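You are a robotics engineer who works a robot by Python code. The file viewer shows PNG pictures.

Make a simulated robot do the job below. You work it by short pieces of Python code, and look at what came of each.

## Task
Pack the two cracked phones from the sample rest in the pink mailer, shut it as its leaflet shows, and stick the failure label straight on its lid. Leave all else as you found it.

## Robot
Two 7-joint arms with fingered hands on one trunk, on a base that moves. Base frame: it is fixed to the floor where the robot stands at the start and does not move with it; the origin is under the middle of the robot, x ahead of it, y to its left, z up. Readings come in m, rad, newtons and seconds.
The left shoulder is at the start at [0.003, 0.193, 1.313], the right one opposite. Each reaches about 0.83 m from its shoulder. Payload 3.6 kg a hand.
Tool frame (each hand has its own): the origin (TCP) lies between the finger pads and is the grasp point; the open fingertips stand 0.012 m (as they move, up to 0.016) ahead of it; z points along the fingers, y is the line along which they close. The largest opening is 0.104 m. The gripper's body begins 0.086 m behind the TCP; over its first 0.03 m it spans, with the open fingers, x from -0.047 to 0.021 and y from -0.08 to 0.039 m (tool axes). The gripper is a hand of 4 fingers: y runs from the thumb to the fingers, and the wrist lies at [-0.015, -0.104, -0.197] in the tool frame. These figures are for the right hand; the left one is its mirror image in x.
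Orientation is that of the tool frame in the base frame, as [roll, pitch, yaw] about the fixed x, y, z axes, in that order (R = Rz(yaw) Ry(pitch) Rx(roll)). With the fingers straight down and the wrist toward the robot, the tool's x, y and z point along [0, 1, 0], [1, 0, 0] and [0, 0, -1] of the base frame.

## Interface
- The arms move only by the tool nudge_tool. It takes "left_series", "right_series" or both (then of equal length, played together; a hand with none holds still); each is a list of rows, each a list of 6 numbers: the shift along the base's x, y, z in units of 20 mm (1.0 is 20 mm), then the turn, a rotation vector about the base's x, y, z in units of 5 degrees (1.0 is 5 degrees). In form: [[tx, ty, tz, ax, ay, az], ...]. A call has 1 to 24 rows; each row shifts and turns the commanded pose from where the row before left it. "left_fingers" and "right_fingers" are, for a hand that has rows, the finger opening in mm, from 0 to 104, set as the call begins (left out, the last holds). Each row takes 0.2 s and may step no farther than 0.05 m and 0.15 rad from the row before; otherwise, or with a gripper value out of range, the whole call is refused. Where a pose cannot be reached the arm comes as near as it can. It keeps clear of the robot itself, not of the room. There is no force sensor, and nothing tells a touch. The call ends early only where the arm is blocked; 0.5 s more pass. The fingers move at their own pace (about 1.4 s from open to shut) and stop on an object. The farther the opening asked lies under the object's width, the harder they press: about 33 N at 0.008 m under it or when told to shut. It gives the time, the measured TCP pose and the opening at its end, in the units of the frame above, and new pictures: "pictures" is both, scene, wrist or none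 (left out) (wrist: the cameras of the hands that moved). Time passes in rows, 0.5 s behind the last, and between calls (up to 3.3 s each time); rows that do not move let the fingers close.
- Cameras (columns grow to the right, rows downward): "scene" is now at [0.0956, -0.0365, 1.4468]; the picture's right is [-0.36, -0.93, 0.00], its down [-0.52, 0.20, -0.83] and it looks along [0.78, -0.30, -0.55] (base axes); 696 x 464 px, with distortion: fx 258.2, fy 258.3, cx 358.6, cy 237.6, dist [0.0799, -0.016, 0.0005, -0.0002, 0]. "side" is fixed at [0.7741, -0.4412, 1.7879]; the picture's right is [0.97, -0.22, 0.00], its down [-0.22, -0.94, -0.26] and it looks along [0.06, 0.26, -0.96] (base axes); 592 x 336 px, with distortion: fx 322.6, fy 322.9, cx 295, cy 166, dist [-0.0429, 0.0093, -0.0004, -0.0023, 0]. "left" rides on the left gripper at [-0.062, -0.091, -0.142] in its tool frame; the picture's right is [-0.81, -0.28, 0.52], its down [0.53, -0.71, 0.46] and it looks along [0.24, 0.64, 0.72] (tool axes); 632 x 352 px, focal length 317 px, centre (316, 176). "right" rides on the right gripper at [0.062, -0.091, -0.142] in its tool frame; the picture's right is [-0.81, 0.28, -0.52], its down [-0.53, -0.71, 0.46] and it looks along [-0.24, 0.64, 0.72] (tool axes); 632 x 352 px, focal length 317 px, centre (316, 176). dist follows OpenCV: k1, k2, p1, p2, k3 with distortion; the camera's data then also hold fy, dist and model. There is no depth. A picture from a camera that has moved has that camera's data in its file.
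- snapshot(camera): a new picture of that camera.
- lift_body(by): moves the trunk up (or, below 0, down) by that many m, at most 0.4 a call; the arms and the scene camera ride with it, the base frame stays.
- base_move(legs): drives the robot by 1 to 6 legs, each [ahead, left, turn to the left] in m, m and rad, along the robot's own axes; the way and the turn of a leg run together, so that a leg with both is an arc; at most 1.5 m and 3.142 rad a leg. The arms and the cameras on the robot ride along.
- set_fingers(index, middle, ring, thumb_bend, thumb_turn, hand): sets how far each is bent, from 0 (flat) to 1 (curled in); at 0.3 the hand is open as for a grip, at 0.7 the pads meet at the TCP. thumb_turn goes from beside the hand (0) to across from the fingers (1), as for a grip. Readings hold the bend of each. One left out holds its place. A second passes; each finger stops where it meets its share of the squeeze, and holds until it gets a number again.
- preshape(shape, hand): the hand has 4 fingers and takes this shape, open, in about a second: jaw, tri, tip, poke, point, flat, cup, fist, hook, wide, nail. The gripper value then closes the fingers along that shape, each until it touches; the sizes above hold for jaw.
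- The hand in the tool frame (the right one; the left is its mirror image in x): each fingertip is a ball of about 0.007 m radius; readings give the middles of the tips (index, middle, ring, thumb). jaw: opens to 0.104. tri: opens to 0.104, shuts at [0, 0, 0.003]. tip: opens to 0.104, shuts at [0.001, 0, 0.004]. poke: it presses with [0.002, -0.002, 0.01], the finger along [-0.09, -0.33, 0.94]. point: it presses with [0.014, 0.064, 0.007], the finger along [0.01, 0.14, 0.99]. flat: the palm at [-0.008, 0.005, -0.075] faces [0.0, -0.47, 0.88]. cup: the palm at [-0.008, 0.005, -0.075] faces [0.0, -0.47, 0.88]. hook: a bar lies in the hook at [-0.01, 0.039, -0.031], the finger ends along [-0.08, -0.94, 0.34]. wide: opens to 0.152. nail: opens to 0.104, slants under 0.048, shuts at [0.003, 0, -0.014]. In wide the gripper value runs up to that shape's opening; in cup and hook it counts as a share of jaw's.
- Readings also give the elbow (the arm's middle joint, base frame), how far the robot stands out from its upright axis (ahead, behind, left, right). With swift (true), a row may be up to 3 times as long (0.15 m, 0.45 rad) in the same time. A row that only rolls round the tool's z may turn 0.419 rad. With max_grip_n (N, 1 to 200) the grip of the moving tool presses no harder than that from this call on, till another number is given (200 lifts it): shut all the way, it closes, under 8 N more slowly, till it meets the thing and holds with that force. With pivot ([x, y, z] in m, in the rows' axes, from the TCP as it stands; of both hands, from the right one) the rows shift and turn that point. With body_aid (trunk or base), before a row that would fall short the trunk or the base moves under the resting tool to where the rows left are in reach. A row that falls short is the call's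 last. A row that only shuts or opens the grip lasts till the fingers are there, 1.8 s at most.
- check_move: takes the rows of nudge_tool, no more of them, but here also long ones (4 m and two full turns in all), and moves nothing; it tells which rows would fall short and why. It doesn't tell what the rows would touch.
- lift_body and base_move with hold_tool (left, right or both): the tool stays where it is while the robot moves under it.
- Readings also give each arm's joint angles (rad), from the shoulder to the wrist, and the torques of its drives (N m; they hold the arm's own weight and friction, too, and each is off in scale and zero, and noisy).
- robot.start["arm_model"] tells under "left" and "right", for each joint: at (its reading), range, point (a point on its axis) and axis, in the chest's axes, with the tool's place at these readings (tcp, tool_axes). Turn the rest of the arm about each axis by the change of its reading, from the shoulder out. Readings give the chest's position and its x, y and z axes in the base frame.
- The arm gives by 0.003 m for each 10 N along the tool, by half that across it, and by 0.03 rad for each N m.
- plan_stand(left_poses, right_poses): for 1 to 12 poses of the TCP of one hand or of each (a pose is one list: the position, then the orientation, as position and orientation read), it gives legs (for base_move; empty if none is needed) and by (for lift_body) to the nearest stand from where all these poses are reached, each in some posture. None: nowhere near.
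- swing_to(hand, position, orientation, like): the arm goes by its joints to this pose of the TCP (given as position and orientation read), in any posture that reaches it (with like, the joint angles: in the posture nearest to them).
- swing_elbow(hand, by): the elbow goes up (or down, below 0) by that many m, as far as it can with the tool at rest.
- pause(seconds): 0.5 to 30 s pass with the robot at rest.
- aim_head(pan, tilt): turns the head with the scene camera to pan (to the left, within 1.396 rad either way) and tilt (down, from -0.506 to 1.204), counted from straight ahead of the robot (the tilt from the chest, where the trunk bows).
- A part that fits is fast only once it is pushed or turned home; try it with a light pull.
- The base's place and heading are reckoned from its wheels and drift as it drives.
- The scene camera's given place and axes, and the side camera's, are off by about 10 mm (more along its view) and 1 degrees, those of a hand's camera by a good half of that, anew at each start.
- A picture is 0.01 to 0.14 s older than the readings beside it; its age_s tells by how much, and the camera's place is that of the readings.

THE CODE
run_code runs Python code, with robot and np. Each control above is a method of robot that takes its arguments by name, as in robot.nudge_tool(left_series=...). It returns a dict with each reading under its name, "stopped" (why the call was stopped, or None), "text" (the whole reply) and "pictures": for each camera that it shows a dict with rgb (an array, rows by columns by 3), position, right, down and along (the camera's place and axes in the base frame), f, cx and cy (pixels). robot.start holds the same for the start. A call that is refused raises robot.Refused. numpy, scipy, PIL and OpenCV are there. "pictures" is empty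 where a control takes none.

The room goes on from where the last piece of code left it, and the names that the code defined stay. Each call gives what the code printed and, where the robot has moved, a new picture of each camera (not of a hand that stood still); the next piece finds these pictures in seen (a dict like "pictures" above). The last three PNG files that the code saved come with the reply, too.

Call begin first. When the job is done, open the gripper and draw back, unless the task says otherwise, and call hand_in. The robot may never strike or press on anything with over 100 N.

Request:
begin()

```text
The code runs in /workdir/runs/start0.
t: 0.0
left_position: [0.551, 0.1318, 0.9867]
left_orientation: [3.141, 0.001, 1.571]
left_grip_width: 0.1035
left_shape: jaw
left_bend: [0.3, 0.3, 0.3, 0.3, 0.97]
left_fingertips: [[-0.0063, 0.0579, 0.0026], [0.0109, 0.059, 0.0041], [0.0283, 0.0597, 0.0003], [-0.0003, -0.0591, 0.0021]]
left_joint angles: [0.744, 0.271, -0.461, 1.581, 0.234, -1.442, 0.449]
left_joint torques: [15.64, -0.25, 4.43, 6.69, -0.18, 0.69, -0.03]
left_elbow: [0.204, 0.2638, 1.0836]
right_position: [0.3664, -0.3245, 1.0247]
right_orientation: [3.141, 0.0, 1.572]
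right_grip_width: 0.1035
right_shape: jaw
right_bend: [0.3, 0.3, 0.3, 0.3, 0.97]
right_fingertips: [[0.0059, 0.058, 0.0034], [-0.0105, 0.0593, 0.0033], [-0.028, 0.0596, 0.0], [-0.0003, -0.0584, 0.0019]]
right_joint angles: [0.103, 0.574, 0.279, 2.251, 0.621, -1.621, 0.162]
right_joint torques: [6.06, 7.27, 2.75, 4.18, -0.11, 0.71, -0.12]
right_elbow: [0.0263, -0.3672, 1.0541]
trunk travel left (down, up): [-0.536, 0.0]
robot x, y, heading: [-0.0012, 0.0036, -0.005]
stands out: [0.626, 0.26, 0.334, 0.438]
chest position: [-0.0168, 0.0001, 1.316]
chest axes: [[0.993, 0.0, -0.1183], [0.0, 1.0, 0.0], [0.1183, 0.0, 0.993]]
head pan, tilt: [-0.368, 0.586]
at 0 s; pictures: scene, right, left, side
```

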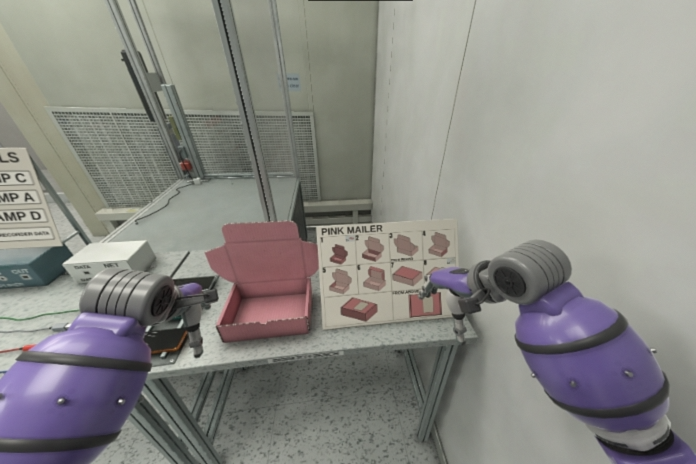

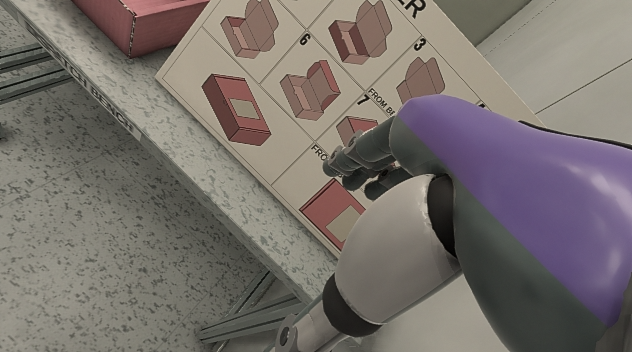

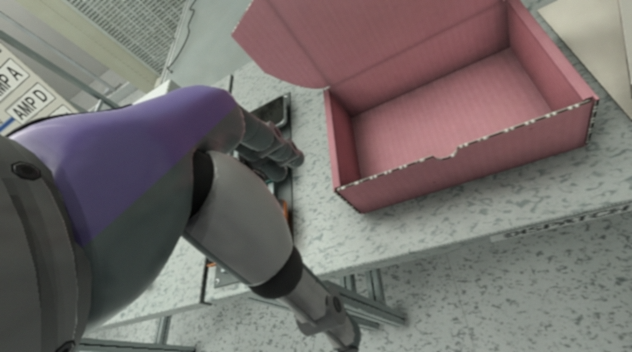

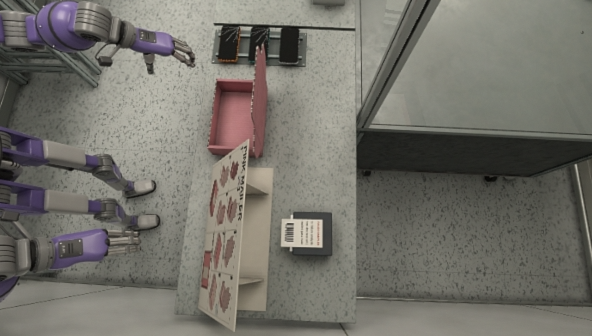

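```python
from PIL import Image
import cv2
print(robot.start.keys())
P=robot.start['pictures']
for k,v in P.items():
    print(k,{a:(b if a!='rgb' else b.shape) for a,b in v.items()})
def crop(pic,box,name,s=4):
    im=Image.fromarray(pic['rgb'] if isinstance(pic,dict) else pic).crop(box)
    im=im.resize((int(im.width*s),int(im.height*s)),Image.LANCZOS); im.save(name)
crop(P['scene'],(300,200,480,340),'a.png',6)
crop(P['side'],(170,0,370,180),'b.png',6)
crop(P['right'],(140,0,540,280),'c.png',3)
print(robot.start['arm_model'])
```

```text
dict_keys(['stopped', 'text', 't', 'left_position', 'left_orientation', 'left_grip_width', 'left_shape', 'left_bend', 'left_fingertips', 'left_joint angles', 'left_joint torques', 'left_elbow', 'right_position', 'right_orientation', 'right_grip_width', 'right_shape', 'right_bend', 'right_fingertips', 'right_joint angles', 'right_joint torques', 'right_elbow', 'trunk travel left (down, up)', 'robot x, y, heading', 'stands out', 'chest position', 'chest axes', 'head pan, tilt', 'pictures', 'arm_model'])
scene {'position': array([ 0.0956, -0.0365,  1.4468]), 'right': array([-0.36 , -0.933,  0.   ]), 'down': array([-0.5163,  0.1992, -0.8329]), 'along': array([ 0.7771, -0.2999, -0.5534]), 'f': 258.2, 'cx': 358.6, 'cy': 237.6, 'fy': 258.3, 'dist': array([ 0.0799, -0.016 ,  0.0005, -0.0002,  0.    ]), 'model': 'radial', 'age_s': 0.078, 'rgb': (464, 696, 3)}
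right {'position': array([ 0.2764, -0.2606,  1.1658]), 'right': array([ 0.2736, -0.8098,  0.519 ]), 'down': array([-0.7126, -0.5331, -0.4562]), 'along': array([ 0.6461, -0.245 , -0.7229]), 'f': 317.3, 'cx': 316.0, 'cy': 176.0, 'age_s': 0.098, 'rgb': (352, 632, 3)}
left {'position': array([0.4607, 0.0709, 1.1291]), 'right': array([-0.2752, -0.8104, -0.5171]), 'down': array([-0.7136,  0.5326, -0.4551]), 'along': array([ 0.6443,  0.2438, -0.7249]), 'f': 317.3, 'cx': 316.0, 'cy': 176.0, 'age_s': 0.08, 'rgb': (352, 632, 3)}
side {'position': array([ 0.7741, -0.4412,  1.7879]), 'right': array([ 0.9746, -0.2241,  0.    ]), 'down': array([-0.2162, -0.9403, -0.263 ]), 'along': array([ 0.0589,  0.2563, -0.9648]), 'f': 322.6, 'cx': 295.0, 'cy': 166.0, 'fy': 322.9, 'dist': array([-0.0429,  0.0093, -0.0004, -0.0023,  0.    ]), 'model': 'radial', 'age_s': 0.074, 'rgb': (336, 592, 3)}
{'left': {'at': [0.74299, 0.27088, -0.45989, 1.58092, 0.2344, -1.44251, 0.4489], 'range': [[-1.15192, 2.96706], [-0.40143, 2.56563], [-2.56563, 2.56563], [0.03491, 2.51327], [-2.86234, 2.86234], [-2.00713, 2.00713], [-3.00197, 3.00197]], 'point': [[0.02, 0.1246, 0.0], [0.02, 0.1926, 0.0], [0.081, 0.2177, -0.0664], [0.2449, 0.2636, -0.2063], [0.3318, 0.2316, -0.1783], [0.4755, 0.1474, -0.0754], [0.5135, 0.1474, -0.1151]], 'axis': [[0.0, -1.0, 0.0], [0.7365, 0.0, 0.6765], [-0.6518, -0.2676, 0.7096], [-0.1647, -0.8634, -0.4769], [-0.7337, 0.4304, -0.5259], [-0.3133, -0.9009, -0.3003], [-0.6919, 0.0, 0.722]], 'slides': [False, False, False, False, False, False, False], 'tcp': [0.6025, 0.1324, -0.2589], 'tool_axes': [[-0.0001, 1.0, 0.0], [0.993, 0.0001, 0.1181], [0.1181, 0.0, -0.993]]}, 'right': {'at': [0.1028, 0.57352, 0.27978, 2.25235, 0.62116, -1.62159, 0.16266], 'range': [[-1.15192, 2.96706], [-0.40143, 2.56563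], [-2.56563, 2.56563], [0.03491, 2.51327], [-2.86234, 2.86234], [-2.00713, 2.00713], [-3.00197, 3.00197]], 'point': [[0.02, -0.1246, 0.0], [0.02, -0.1926, 0.0], [0.0281, -0.2434, -0.0782], [0.0743, -0.3687, -0.2535], [0.1559, -0.3703, -0.2016], [0.2883, -0.3387, -0.0609], [0.3264, -0.3386, -0.1006]], 'axis': [[0.0, -1.0, 0.0], [-0.9947, 0.0, -0.1026], [0.0862, -0.5426, -0.8355], [-0.3282, -0.8073, 0.4905], [0.6763, 0.1617, 0.7187], [0.117, -0.9868, 0.112], [0.6921, 0.0001, -0.7218]], 'slides': [False, False, False, False, False, False, False], 'tcp': [0.4154, -0.3236, -0.2444], 'tool_axes': [[0.0, 1.0, 0.0001], [0.993, 0.0, 0.1183], [0.1183, 0.0001, -0.993]]}}
at 0 s; pictures: a.png, b.png, c.png
```

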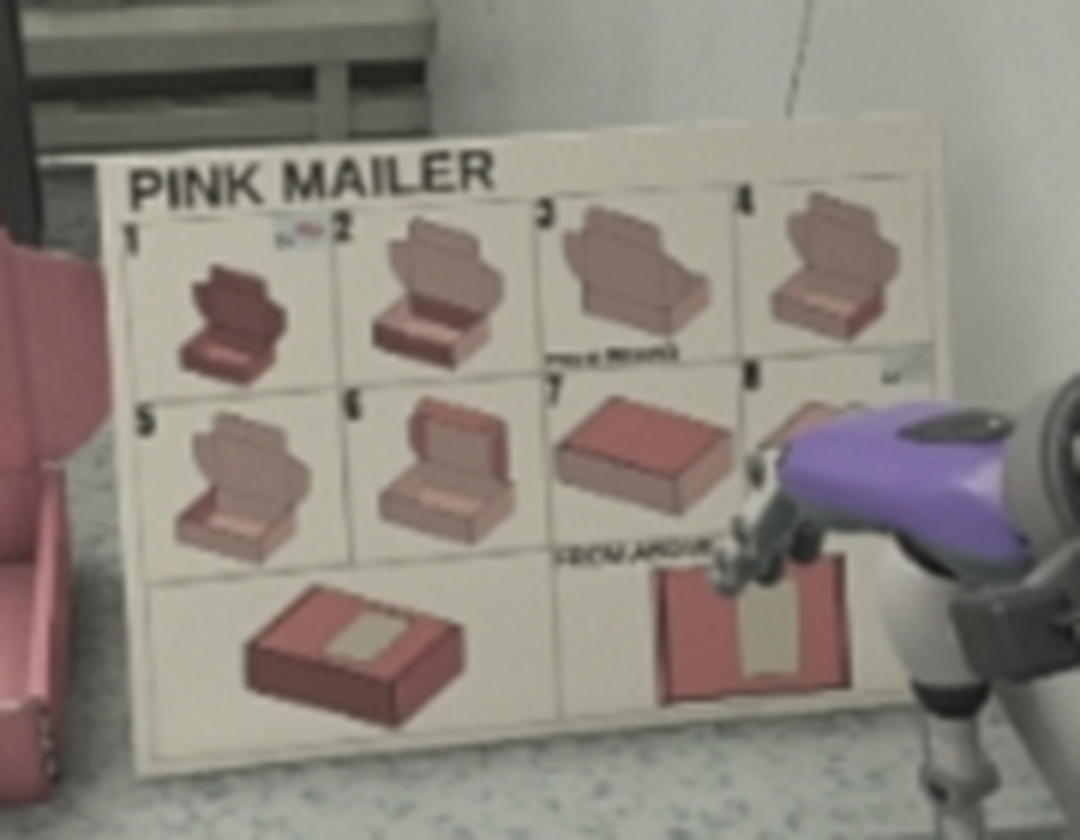

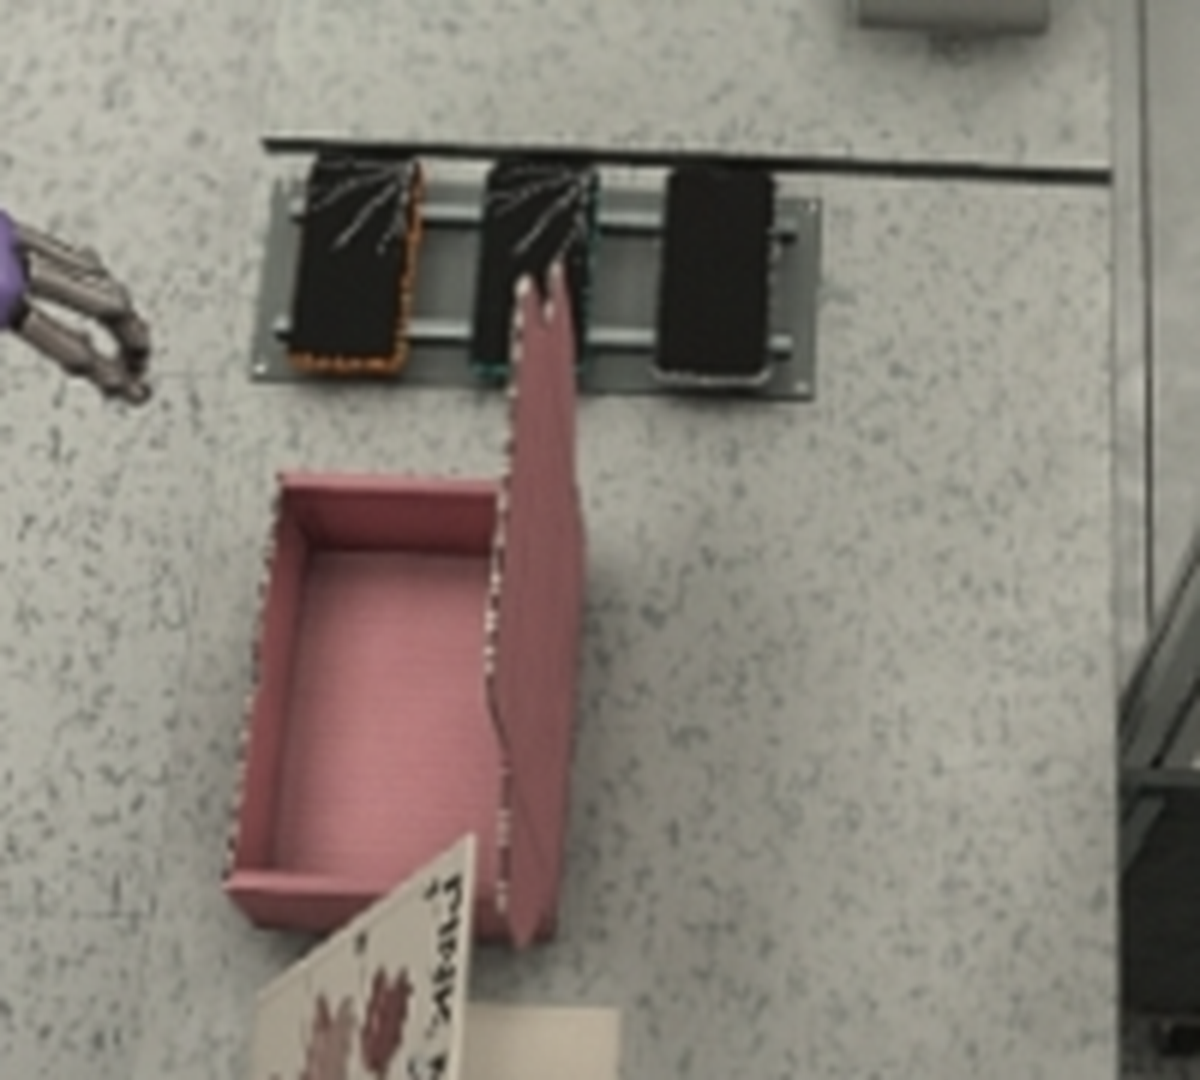

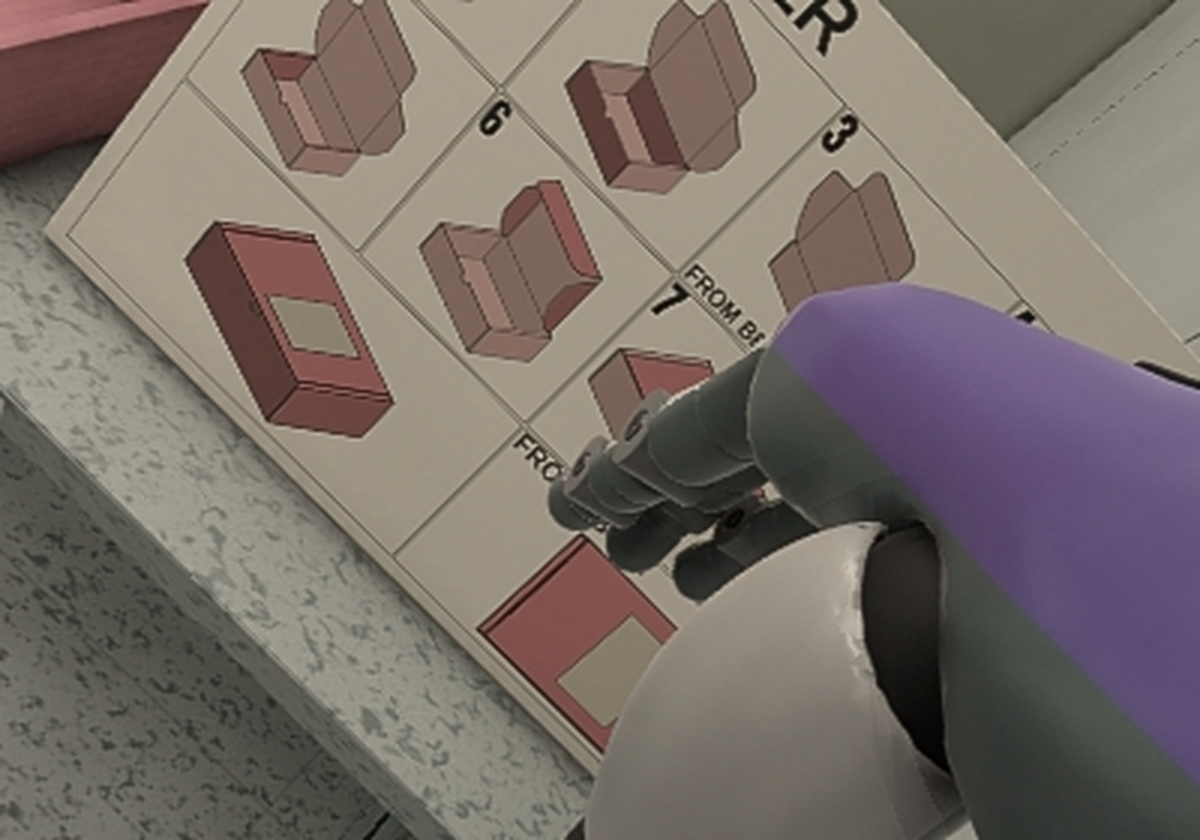

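```python
from scipy.spatial.transform import Rotation as Rot
from scipy.optimize import least_squares
from PIL import ImageDraw
np.set_printoptions(precision=4,suppress=True,linewidth=160)
def Kof(p): return np.array([[p['f'],0,p['cx']],[0,p.get('fy',p['f']),p['cy']],[0,0,1.]])
def Rof(p): return np.array([p['right'],p['down'],p['along']]).T
def ray(p,uv):
    d=p.get('dist'); d=np.zeros(5) if d is None else np.array(d,float)
    x=cv2.undistortPoints(np.array([[uv]],float),Kof(p),d)[0,0]
    v=Rof(p)@np.array([x[0],x[1],1]); return np.array(p['position']),v/np.linalg.norm(v)
def proj(p,X):
    X=np.atleast_2d(X).astype(float)
    d=p.get('dist'); d=np.zeros(5) if d is None else np.array(d,float)
    c=(X-p['position'])@Rof(p)
    return cv2.projectPoints(c,np.zeros(3),np.zeros(3),Kof(p),d)[0][:,0]
def onz(p,uv,z):
    o,v=ray(p,uv); return o+v*(z-o[2])/v[2]
def tri(*obs):
    A=np.zeros((3,3));b=np.zeros(3)
    for p,uv in obs:
        o,v=ray(p,uv);M=np.eye(3)-np.outer(v,v);A+=M;b+=M@o
    X=np.linalg.solve(A,b)
    return X,[np.round(proj(p,X)[0]-uv,1) for p,uv in obs]
def gridcrop(pic,box,name,s=4,step=10,pts=None,lines=None):
    im=Image.fromarray(pic['rgb']).crop(box)
    im=im.resize((int(im.width*s),int(im.height*s)),Image.BICUBIC)
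    d=ImageDraw.Draw(im)
    f=lambda u,v:((u-box[0]+.5)*s,(v-box[1]+.5)*s)
    if step:
      for u in range((box[0]//step+1)*step,box[2],step):
        x=f(u,0)[0]; d.line([x,0,x,6],fill=(255,255,0)); d.line([x,im.height-6,x,im.height],fill=(255,255,0))
        if u%(2*step)==0: d.text((x+2,6),str(u),fill=(255,255,0))
      for v in range((box[1]//step+1)*step,box[3],step):
        y=f(0,v)[1]; d.line([0,y,6,y],fill=(255,255,0)); d.line([im.width-6,y,im.width,y],fill=(255,255,0))
        if v%(2*step)==0: d.text((8,y-4),str(v),fill=(255,255,0))
    if pts is not None:
        for u,v in proj(pic,np.array(pts)):
            x,y=f(u,v); d.ellipse([x-3,y-3,x+3,y+3],outline=(0,255,0))
    if lines is not None:
        for L in lines:
            L=np.array(L,float)
            Q=np.concatenate([np.linspace(L[i],L[i+1],8) for i in range(len(L)-1)])
            d.line([f(u,v) for u,v in proj(pic,Q)],fill=(0,255,255),width=1)
    im.save(name)
gridcrop(P['scene'],(190,210,340,360),'a.png',7)
gridcrop(P['left'],(220,0,632,260),'b.png',3)
gridcrop(P['side'],(190,120,370,336),'c.png',5)
```

```text
at 0 s; pictures: a.png, b.png, c.png
```

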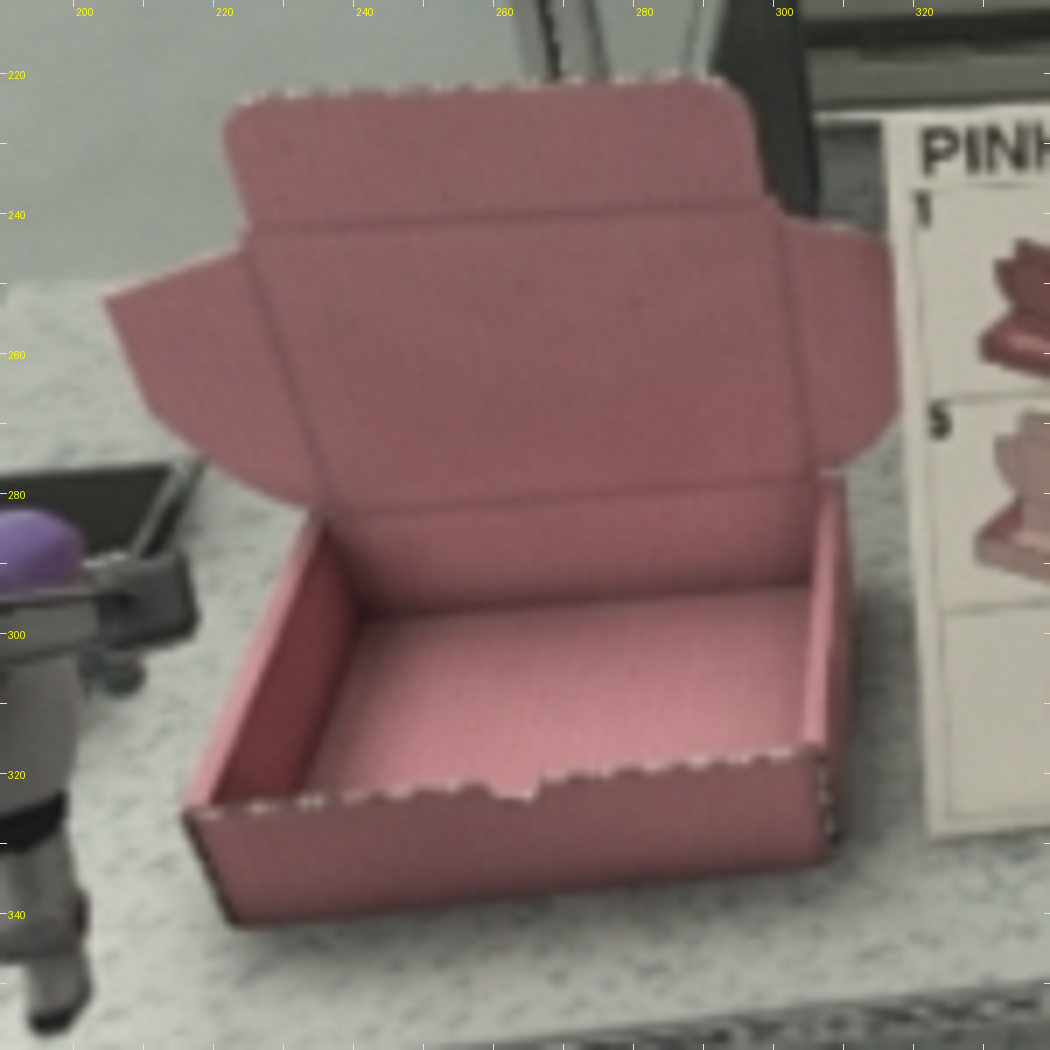

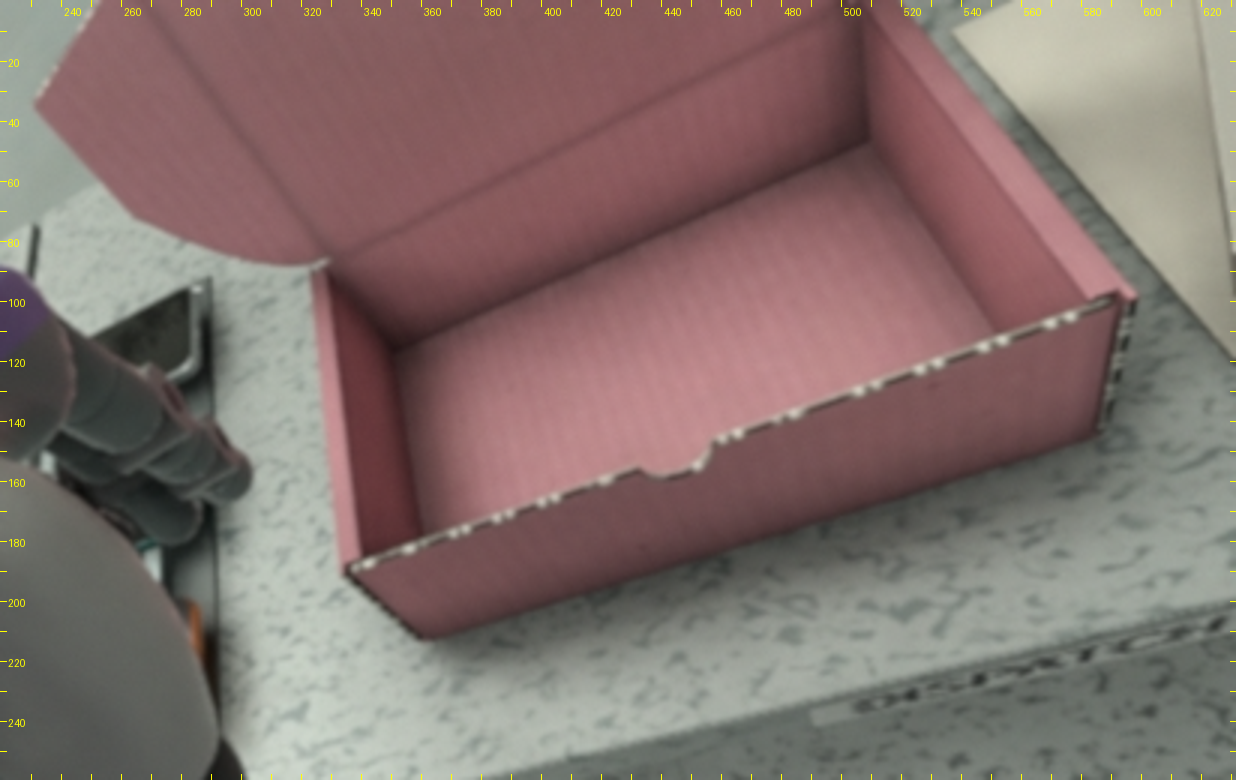

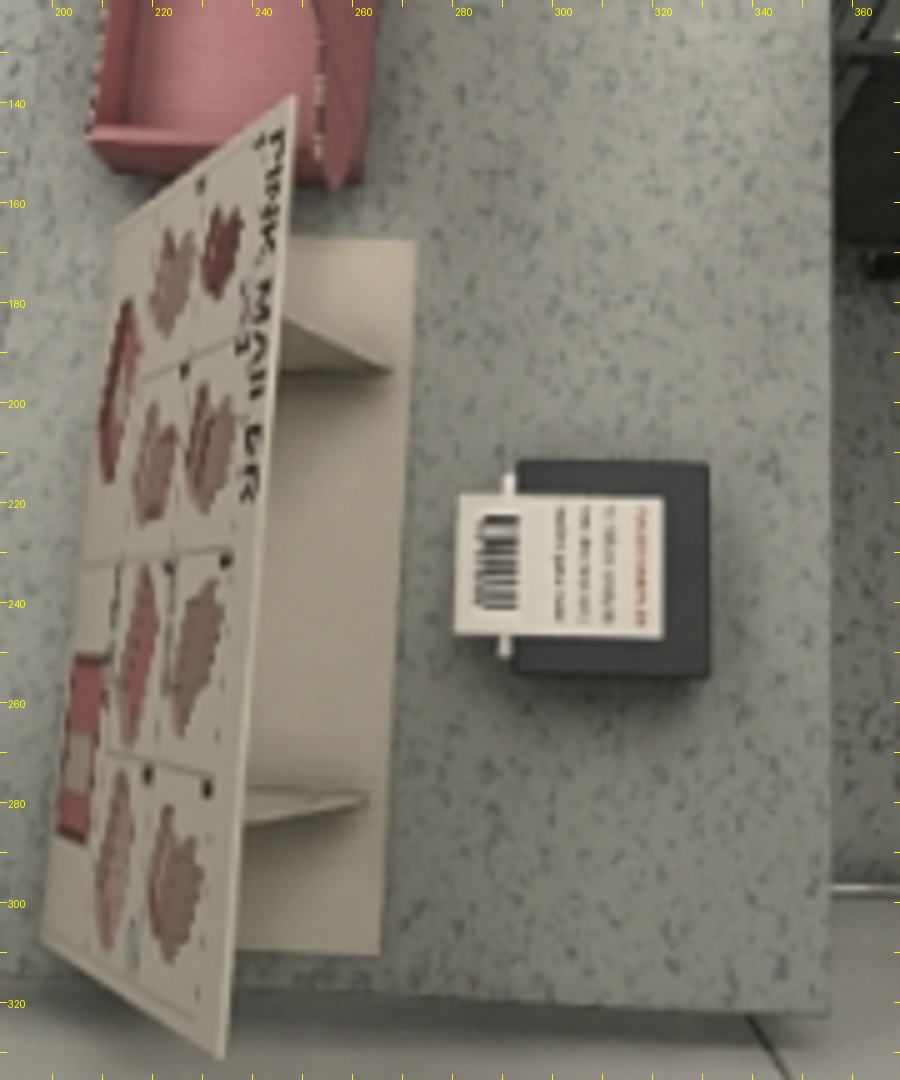

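```python
sc,sd,lf,rt=P['scene'],P['side'],P['left'],P['right']
def cp(box,s,x,y): return (box[0]+x/s-.5,box[1]+y/s-.5)
A=lambda x,y:cp((190,210),7,x,y); B=lambda x,y:cp((220,0),3,x,y); S=lambda x,y:cp((170,0),6,x,y); C=lambda x,y:cp((190,120),5,x,y)
print('FL top',tri((sc,A(183,812)),(lf,B(343,570)),(sd,S(279,472))))
print('FR top',tri((sc,A(830,752)),(lf,B(1137,298)),(sd,S(222,885))))
print('FL bot',tri((sc,A(232,927)),(lf,B(422,640))))
print('FR bot',tri((sc,A(828,862)),(lf,B(1103,434))))
print('BL top',tri((sc,A(312,512)),(lf,B(312,268))))
print('BL floor',tri((sc,A(362,618)),(lf,B(395,350))))
print('BR floor',tri((sc,A(812,585)),(lf,B(870,142))))
print('Lflap tip',tri((sc,A(102,298)),(lf,B(35,102))))
print('leaflet TL',tri((sc,cp((300,200),6,97,162)),(sd,C(294,95))))
print('leaflet TR',tri((sc,cp((300,200),6,940,115)),(sd,C(222,1060))))
print('leaflet BL',tri((sc,cp((300,200),6,138,778)),(sd,C(115,230)),(rt,cp((140,0),3,47,230))))
for n,uv in dict(lab1=C(456,492),lab2=C(455,634),lab3=C(665,639),lab4=C(665,497)).items(): print(n,onz(sd,uv,0.9))
for n,uv in dict(o1=S(318,155),o2=S(428,160),o3=S(405,375),o4=S(288,370),t1=S(490,160),t3=S(590,380),e1=(354,0),e2=(356,322),e3=(176,313),e4=(213,30)).items(): print(n,onz(sd,uv,0.86))
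```

```text
FL top (array([0.6513, 0.144 , 0.8749]), [array([ 1.9, -1.5]), array([1.5, 4.7]), array([ 0.2, -1.3])])
FR top (array([ 0.5902, -0.0777,  0.8718]), [array([-0.4, -0.7]), array([13.2,  3.3]), array([ 1.6, -1.4])])
FL bot (array([0.6833, 0.1568, 0.7663]), [array([ 1.4, -0.7]), array([-2.1,  1.8])])
FR bot (array([ 0.5989, -0.0739,  0.799 ]), [array([ 0.5, -1.4]), array([-0.4,  4.2])])
BL top (array([0.757 , 0.0987, 0.9114]), [array([-0. , -0.1]), array([0.1, 0.1])])
BL floor (array([0.7515, 0.0922, 0.8551]), [array([-0. , -0.9]), array([0.9, 1.8])])
BR floor (array([ 0.7306, -0.0942,  0.824 ]), [array([-0. , -0.9]), array([0.8, 2.5])])
Lflap tip (array([0.8067, 0.1487, 1.0023]), [array([ 1.7, -0.2]), array([-3.3,  2. ])])
leaflet TL (array([ 0.7266, -0.1535,  1.0642]), [array([1.5, 0.4]), array([ 0.2, -1.8])])
leaflet TR (array([ 0.6215, -0.5591,  1.0644]), [array([ 2.7, -0.3]), array([ 1.7, -3.6])])
leaflet BL (array([ 0.5832, -0.118 ,  0.8091]), [array([ 1.7, -0.6]), array([ 0.5, -1.2]), array([-2.4,  0.5])])
lab1 [ 0.7573 -0.3399  0.9   ]
lab2 [ 0.7407 -0.4137  0.9   ]
lab3 [ 0.8497 -0.4417  0.9   ]
lab4 [ 0.8681 -0.3683  0.9   ]
o1 [0.7015 0.3455 0.86  ]
o2 [0.7619 0.3278 0.86  ]
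o3 [0.7247 0.1926 0.86  ]
o4 [0.6626 0.2104 0.86  ]
t1 [0.7962 0.3197 0.86  ]
t3 [0.8227 0.1667 0.86  ]
e1 [1.1694 0.348  0.86  ]
e2 [ 0.8932 -0.6507  0.86  ]
e3 [ 0.4289 -0.5214  0.86  ]
e4 [0.6669 0.3343 0.86  ]
at 0 s; pictures: none, as the robot has not moved
```

```python
for uv in [(20,306),(170,313),(365,296),(580,300)]: print(uv,onz(sd,uv,0.0))
for uv in [(437,425),(447,463)]: print(uv,onz(sc,uv,0.0))
for n,uv in dict(e1=(354,0),e2=(356,322),e3=(176,313),e4=(213,30)).items(): print(n,onz(sd,uv,0.81))
r=robot.aim_head(pan=0.4,tilt=0.6); Image.fromarray(r['pictures']['scene']['rgb']).resize((1392,928)).save('a.png'); scL=r['pictures']['scene']
r=robot.aim_head(pan=-1.3,tilt=0.8); Image.fromarray(r['pictures']['scene']['rgb']).save('b.png'); scR=r['pictures']['scene']
r=robot.aim_head(pan=-0.2,tilt=0.65)
print(r['text'])
```

```text
(20, 306) [-0.6981 -0.3879  0.    ]
(170, 313) [ 0.0784 -0.589   0.    ]
(365, 296) [ 1.0828 -0.7339 -0.    ]
(580, 300) [ 2.2062 -1.0326  0.    ]
(437, 425) [ 0.4942 -0.5896  0.    ]
(447, 463) [ 0.3666 -0.5467  0.    ]
e1 [1.1907 0.3905 0.81  ]
e2 [ 0.8996 -0.662   0.81  ]
e3 [ 0.4103 -0.5257  0.81  ]
e4 [0.6611 0.376  0.81  ]
t: 5.4
left_position: [0.551, 0.1318, 0.9867]
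left_orientation: [3.141, 0.001, 1.571]
left_grip_width: 0.1035
left_shape: jaw
left_bend: [0.3, 0.3, 0.3, 0.3, 0.97]
left_fingertips: [[-0.0063, 0.0579, 0.0026], [0.0109, 0.059, 0.0041], [0.0283, 0.0597, 0.0003], [-0.0003, -0.0591, 0.0021]]
left_joint angles: [0.744, 0.271, -0.461, 1.581, 0.234, -1.442, 0.449]
left_joint torques: [15.19, -0.21, 3.57, 6.37, -0.2, 0.71, -0.02]
left_elbow: [0.204, 0.2638, 1.0836]
right_position: [0.3664, -0.3245, 1.0247]
right_orientation: [3.141, 0.0, 1.572]
right_grip_width: 0.1035
right_shape: jaw
right_bend: [0.3, 0.3, 0.3, 0.3, 0.97]
right_fingertips: [[0.0059, 0.058, 0.0034], [-0.0105, 0.0593, 0.0033], [-0.028, 0.0596, 0.0], [-0.0003, -0.0584, 0.0019]]
right_joint angles: [0.103, 0.574, 0.279, 2.251, 0.621, -1.621, 0.162]
right_joint torques: [6.33, 7.47, 2.97, 4.1, -0.11, 0.72, -0.1]
right_elbow: [0.0263, -0.3672, 1.0541]
trunk travel left (down, up): [-0.536, 0.0]
robot x, y, heading: [-0.0012, 0.0036, -0.005]
stands out: [0.626, 0.26, 0.334, 0.438]
chest position: [-0.0168, 0.0001, 1.316]
chest axes: [[0.993, 0.0, -0.1183], [0.0, 1.0, 0.0], [0.1183, 0.0, 0.993]]
head pan, tilt: [-0.199, 0.649]
at 5 s; pictures: scene, side, a.png, b.png
```

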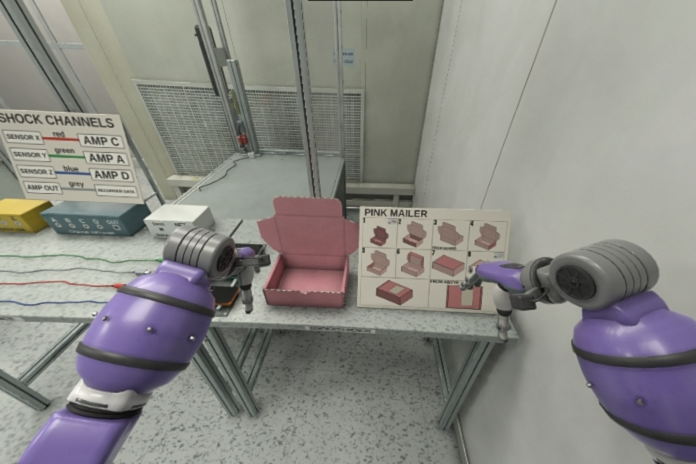

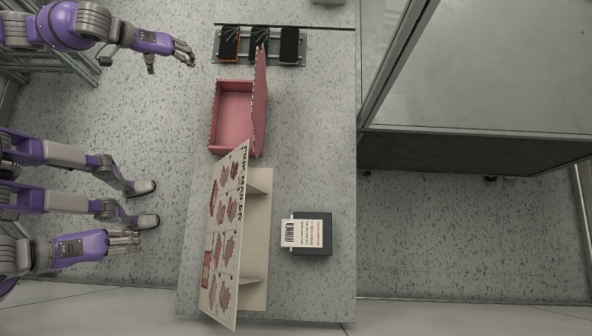

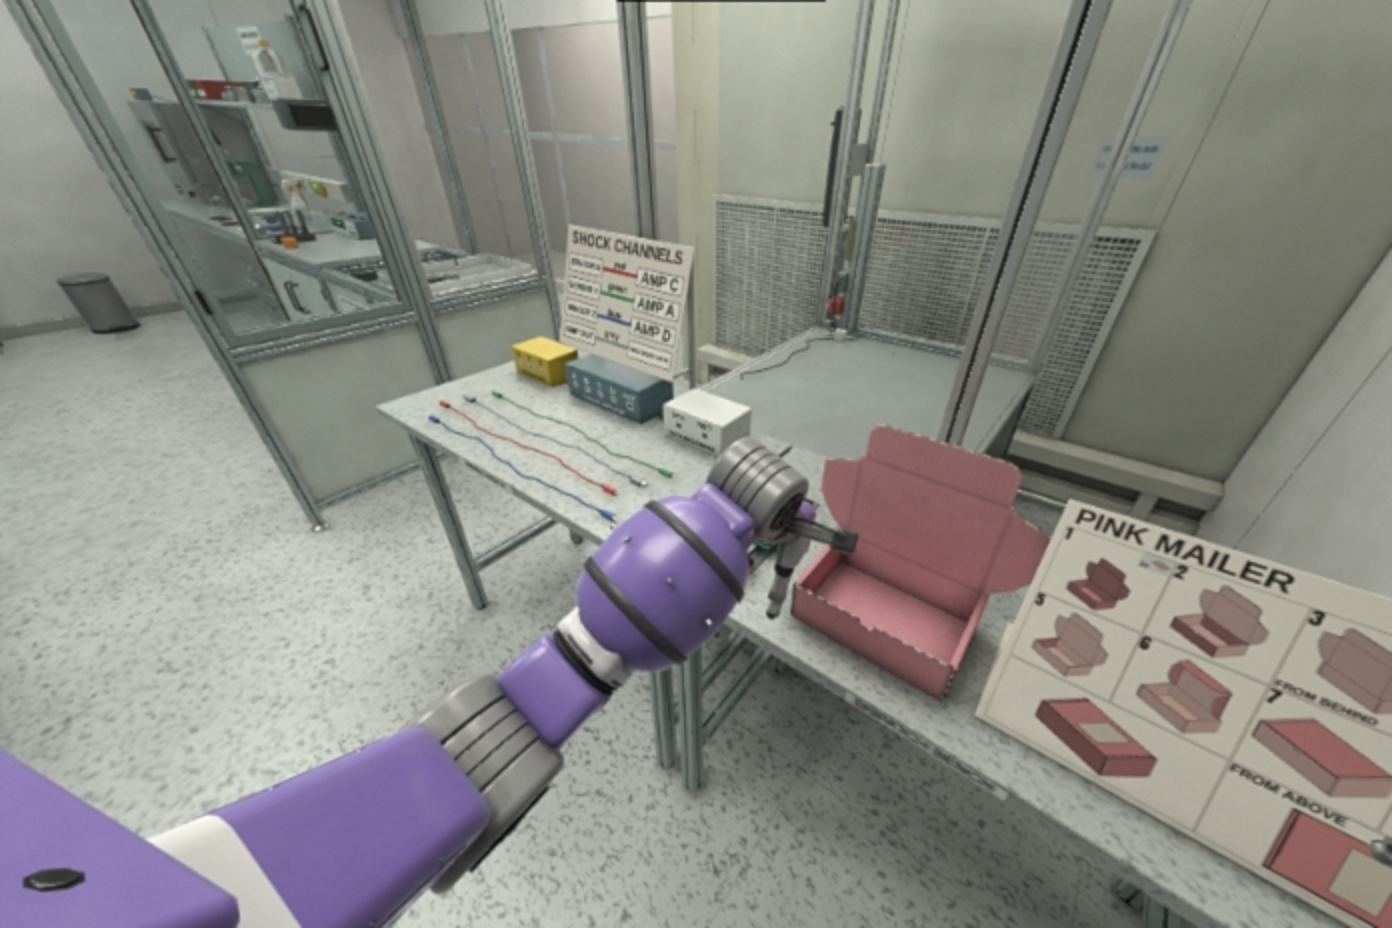

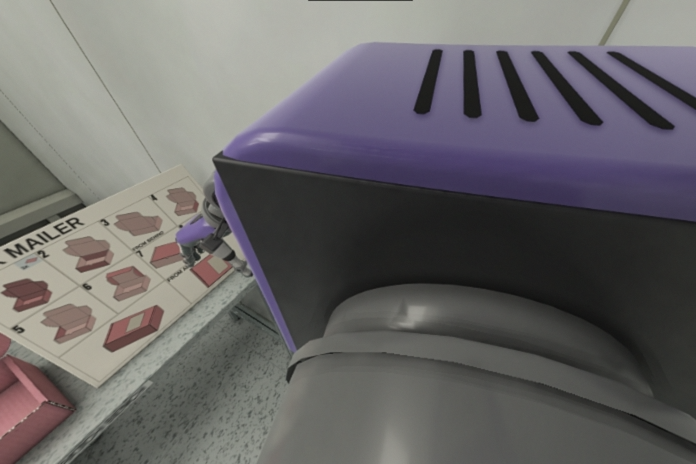

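```python
ST={'r':r}
def upd(r):
    ST['r']=r
    if r.get('stopped'): print('STOPPED:',r['stopped'])
    return r
def pose(h,r=None):
    r=r or ST['r']
    return np.array(r[h+'_position'],float),Rot.from_euler('xyz',r[h+'_orientation']).as_matrix()
CMD={h:pose(h) for h in('left','right')}
def sync(*hs):
    for h in hs or ('left','right'): CMD[h]=pose(h)
def rv(v,deg=True): return Rot.from_rotvec(np.radians(v) if deg else v).as_matrix()
def Rx(a): return rv([a,0,0])
def Ry(a): return rv([0,a,0])
def Rz(a): return rv([0,0,a])
DOWN=np.array([[0,1,0],[1,0,0],[0,0,-1.]]).T
def interp(p0,R0,p1,R1,step=0.025,astep=6,n=None):
    w=Rot.from_matrix(R1@R0.T).as_rotvec()
    if n is None: n=max(1,int(np.ceil(max(np.linalg.norm(p1-p0)/step,np.degrees(np.linalg.norm(w))/astep)-1e-9)))
    return [(p0+(p1-p0)*k/n,Rot.from_rotvec(w*k/n).as_matrix()@R0) for k in range(1,n+1)]
def torows(p0,R0,path):
    rows=[]
    for p,R in path:
        rows.append([float(x) for x in list((p-p0)/0.02)+list(np.degrees(Rot.from_matrix(R@R0.T).as_rotvec())/5)]); p0,R0=p,R
    return rows
def status(*hs):
    r=ST['r']
    for h in hs or ('left','right'):
        p,R=pose(h); e=np.degrees(Rot.from_matrix(R@CMD[h][1].T).as_rotvec())
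        print(h,'p',p,'err mm',np.round((p-CMD[h][0])*1000,1),'deg',np.round(e,1),'w',r[h+'_grip_width'],'elb',r[h+'_elbow'],'q',r[h+'_joint angles'])
def play(paths,fingers=None,pics='none',quiet=False,**kw):
    n=max(len(v) for v in paths.values())
    paths={h:list(v)+[v[-1]]*(n-len(v)) for h,v in paths.items()}
    for i in range(0,n,24):
        a=dict(kw)
        for h,v in paths.items():
            a[h+'_series']=torows(*CMD[h],v[i:i+24])
            if fingers and h in fingers and i==0: a[h+'_fingers']=fingers[h]
        if pics!='none' and i+24>=n: a['pictures']=pics
        r=upd(robot.nudge_tool(**a))
        if r.get('stopped'):
            print(r['text'][:500]); sync(*paths); break
        for h,v in paths.items(): CMD[h]=v[i:i+24][-1]
    if not quiet: status(*paths)
    return r
def mkpath(h,wps,step=0.025,astep=6):
    p0,R0=CMD[h]; path=[]
    for p,R in wps:
        p=p0 if p is None else np.array(p,float); R=R0 if R is None else R
        path+=interp(p0,R0,p,R,step,astep); p0,R0=p,R
    return path
def go(h,p=None,R=None,f=None,step=0.025,astep=6,**kw):
    return play({h:mkpath(h,[(p,R)],step,astep)},None if f is None else {h:f},**kw)
def via(h,wps,f=None,step=0.025,astep=6,**kw):
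    return play({h:mkpath(h,wps,step,astep)},None if f is None else {h:f},**kw)
def chk(h,wps):
    p0,R0=CMD[h]; path=[]
    for p,R in wps:
        p0=p0 if p is None else np.array(p,float); R0=R0 if R is None else R; path.append((p0,R0))
    r=robot.check_move(**{h+'_series':torows(*CMD[h],path)}); print(r['text'][:600]); return r
def snap(c):
    return robot.snapshot(camera=c)['pictures'][c]
def save(p,name,s=2): 
    im=Image.fromarray(p['rgb']); im.resize((int(im.width*s),int(im.height*s)),Image.LANCZOS).save(name)
R1=Ry(-20)@Rz(-15)@DOWN
chk('right',[([0.42,-0.34,1.08],R1)])
r=go('right',[0.42,-0.34,1.08],R1,pics='wrist')
save(r['pictures']['right'],'a.png',2.5)
```

```text
every row is in reach
right fingertips at the last pose, as now bent (base frame): [[0.475, -0.348, 1.096], [0.472, -0.365, 1.094], [0.467, -0.381, 1.096], [0.367, -0.324, 1.058]]
right p [ 0.4194 -0.34    1.0792] err mm [-0.6  0.  -0.8] deg [ 0.1  0.2 -0. ] w 0.1036 elb [0.0403, -0.3364, 1.0379] q [0.147, 0.447, 0.318, 2.307, 0.365, -1.426, 0.319]
at 7 s; pictures: scene, right, side, a.png
```

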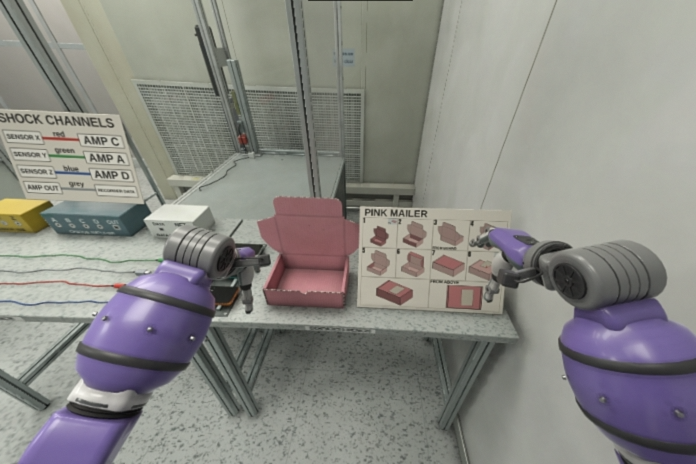

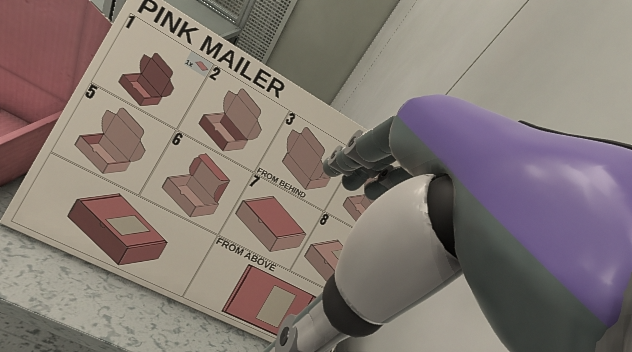

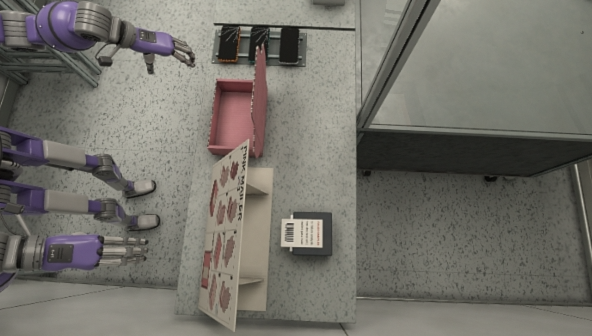

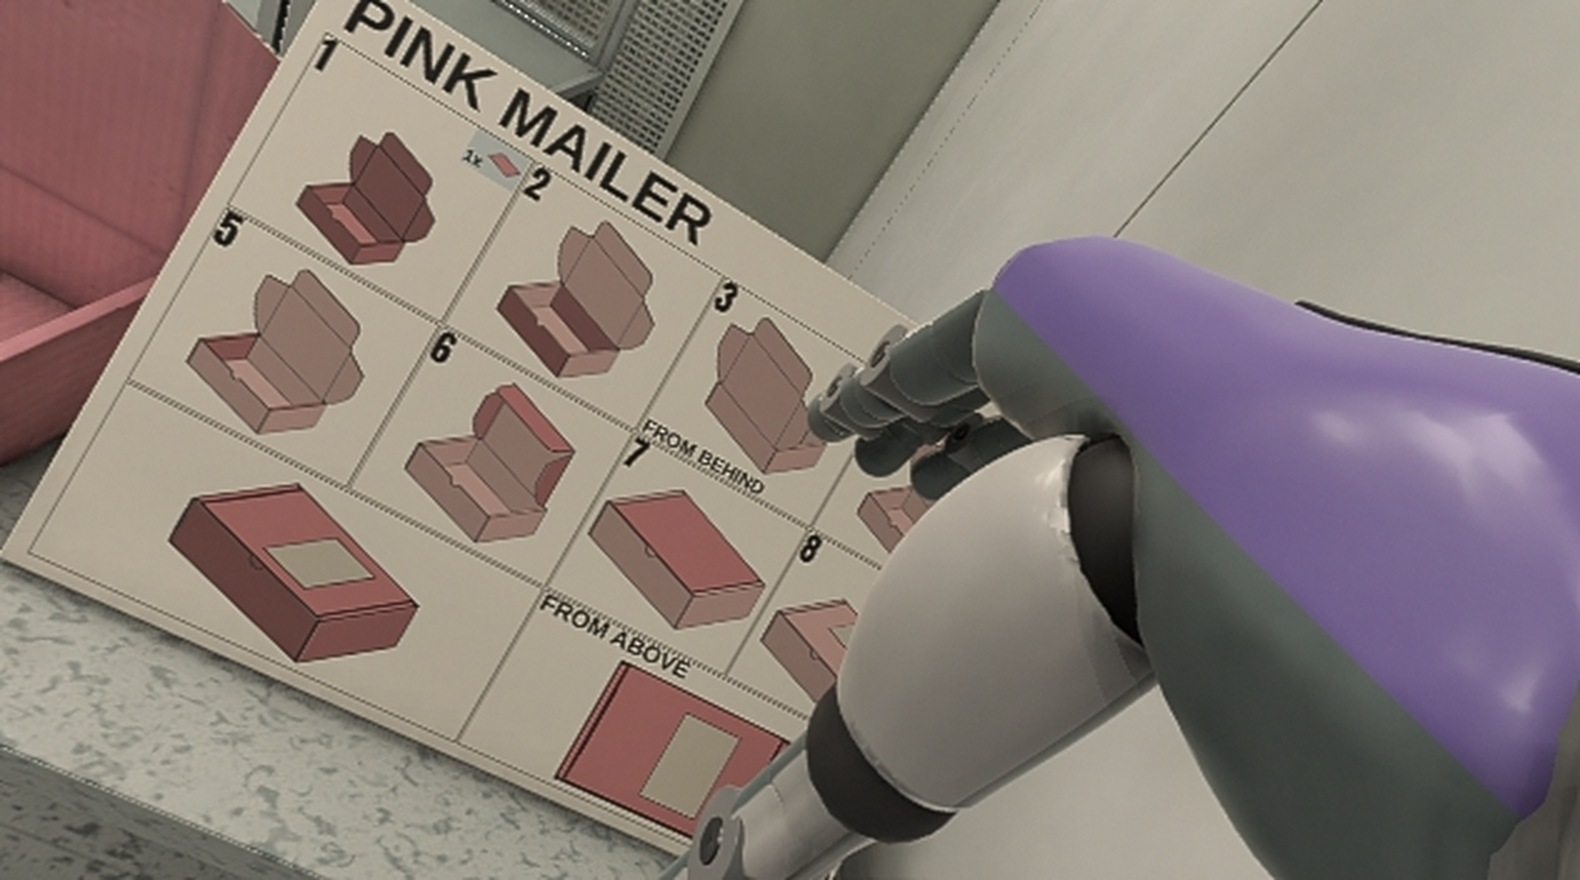

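```python
def rectify(p,O,ex,ey,w,h,res):
    # O top-left, ex right, ey down
    xs,ys=np.meshgrid(np.arange(int(w/res))*res,np.arange(int(h/res))*res)
    X=O+xs[...,None]*ex+ys[...,None]*ey
    c=(X-p['position'])@Rof(p); x=c[...,0]/c[...,2]; y=c[...,1]/c[...,2]
    d=p.get('dist')
    if d is not None:
        r2=x*x+y*y; k=1+d[0]*r2+d[1]*r2*r2
        x,y=x*k+2*d[2]*x*y+d[3]*(r2+2*x*x),y*k+d[2]*(r2+2*y*y)+2*d[3]*x*y
    u=p['f']*x+p['cx']; v=p.get('fy',p['f'])*y+p['cy']; u[c[...,2]<=0]=-10
    return cv2.remap(p['rgb'],u.astype('f4'),v.astype('f4'),cv2.INTER_CUBIC)
LO=np.array([0.7266,-0.1535,1.0642]); lex=np.array([-0.105,-0.4056,0]); lex/=np.linalg.norm(lex); ley=np.array([-0.143,0.037,-0.255]); ley/=np.linalg.norm(ley)
r=go('right',[0.53,-0.35,1.05],R1,pics='wrist'); pa=r['pictures']['right']
Image.fromarray(rectify(pa,LO-0.02*lex-0.02*ley,lex,ley,0.46,0.34,0.0003)).save('a.png')
R2=Ry(-10)@Rz(-38)@DOWN
chk('right',[([0.49,-0.43,1.03],R2)])
r=go('right',[0.49,-0.43,1.03],R2,pics='wrist'); pb=r['pictures']['right']
Image.fromarray(rectify(pb,LO-0.02*lex-0.02*ley,lex,ley,0.46,0.34,0.0003)).save('b.png')
```

```text
right p [ 0.5306 -0.3479  1.0493] err mm [ 0.6  2.1 -0.7] deg [0.  0.3 0. ] w 0.1036 elb [0.115, -0.3255, 1.0521] q [0.426, 0.426, 0.129, 1.862, 0.276, -1.229, 0.274]
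every row is in reach
right fingertips at the last pose, as now bent (base frame): [[0.539, -0.46, 1.035], [0.53, -0.474, 1.032], [0.519, -0.488, 1.034], [0.444, -0.393, 1.019]]
right p [ 0.4904 -0.4291  1.0311] err mm [0.4 0.9 1.1] deg [ 0.3 -0.  -0.2] w 0.1036 elb [0.1258, -0.3303, 1.0591] q [0.461, 0.431, 0.241, 1.794, 0.106, -1.471, 0.476]
at 10 s; pictures: scene, right, side, a.png, b.png
```

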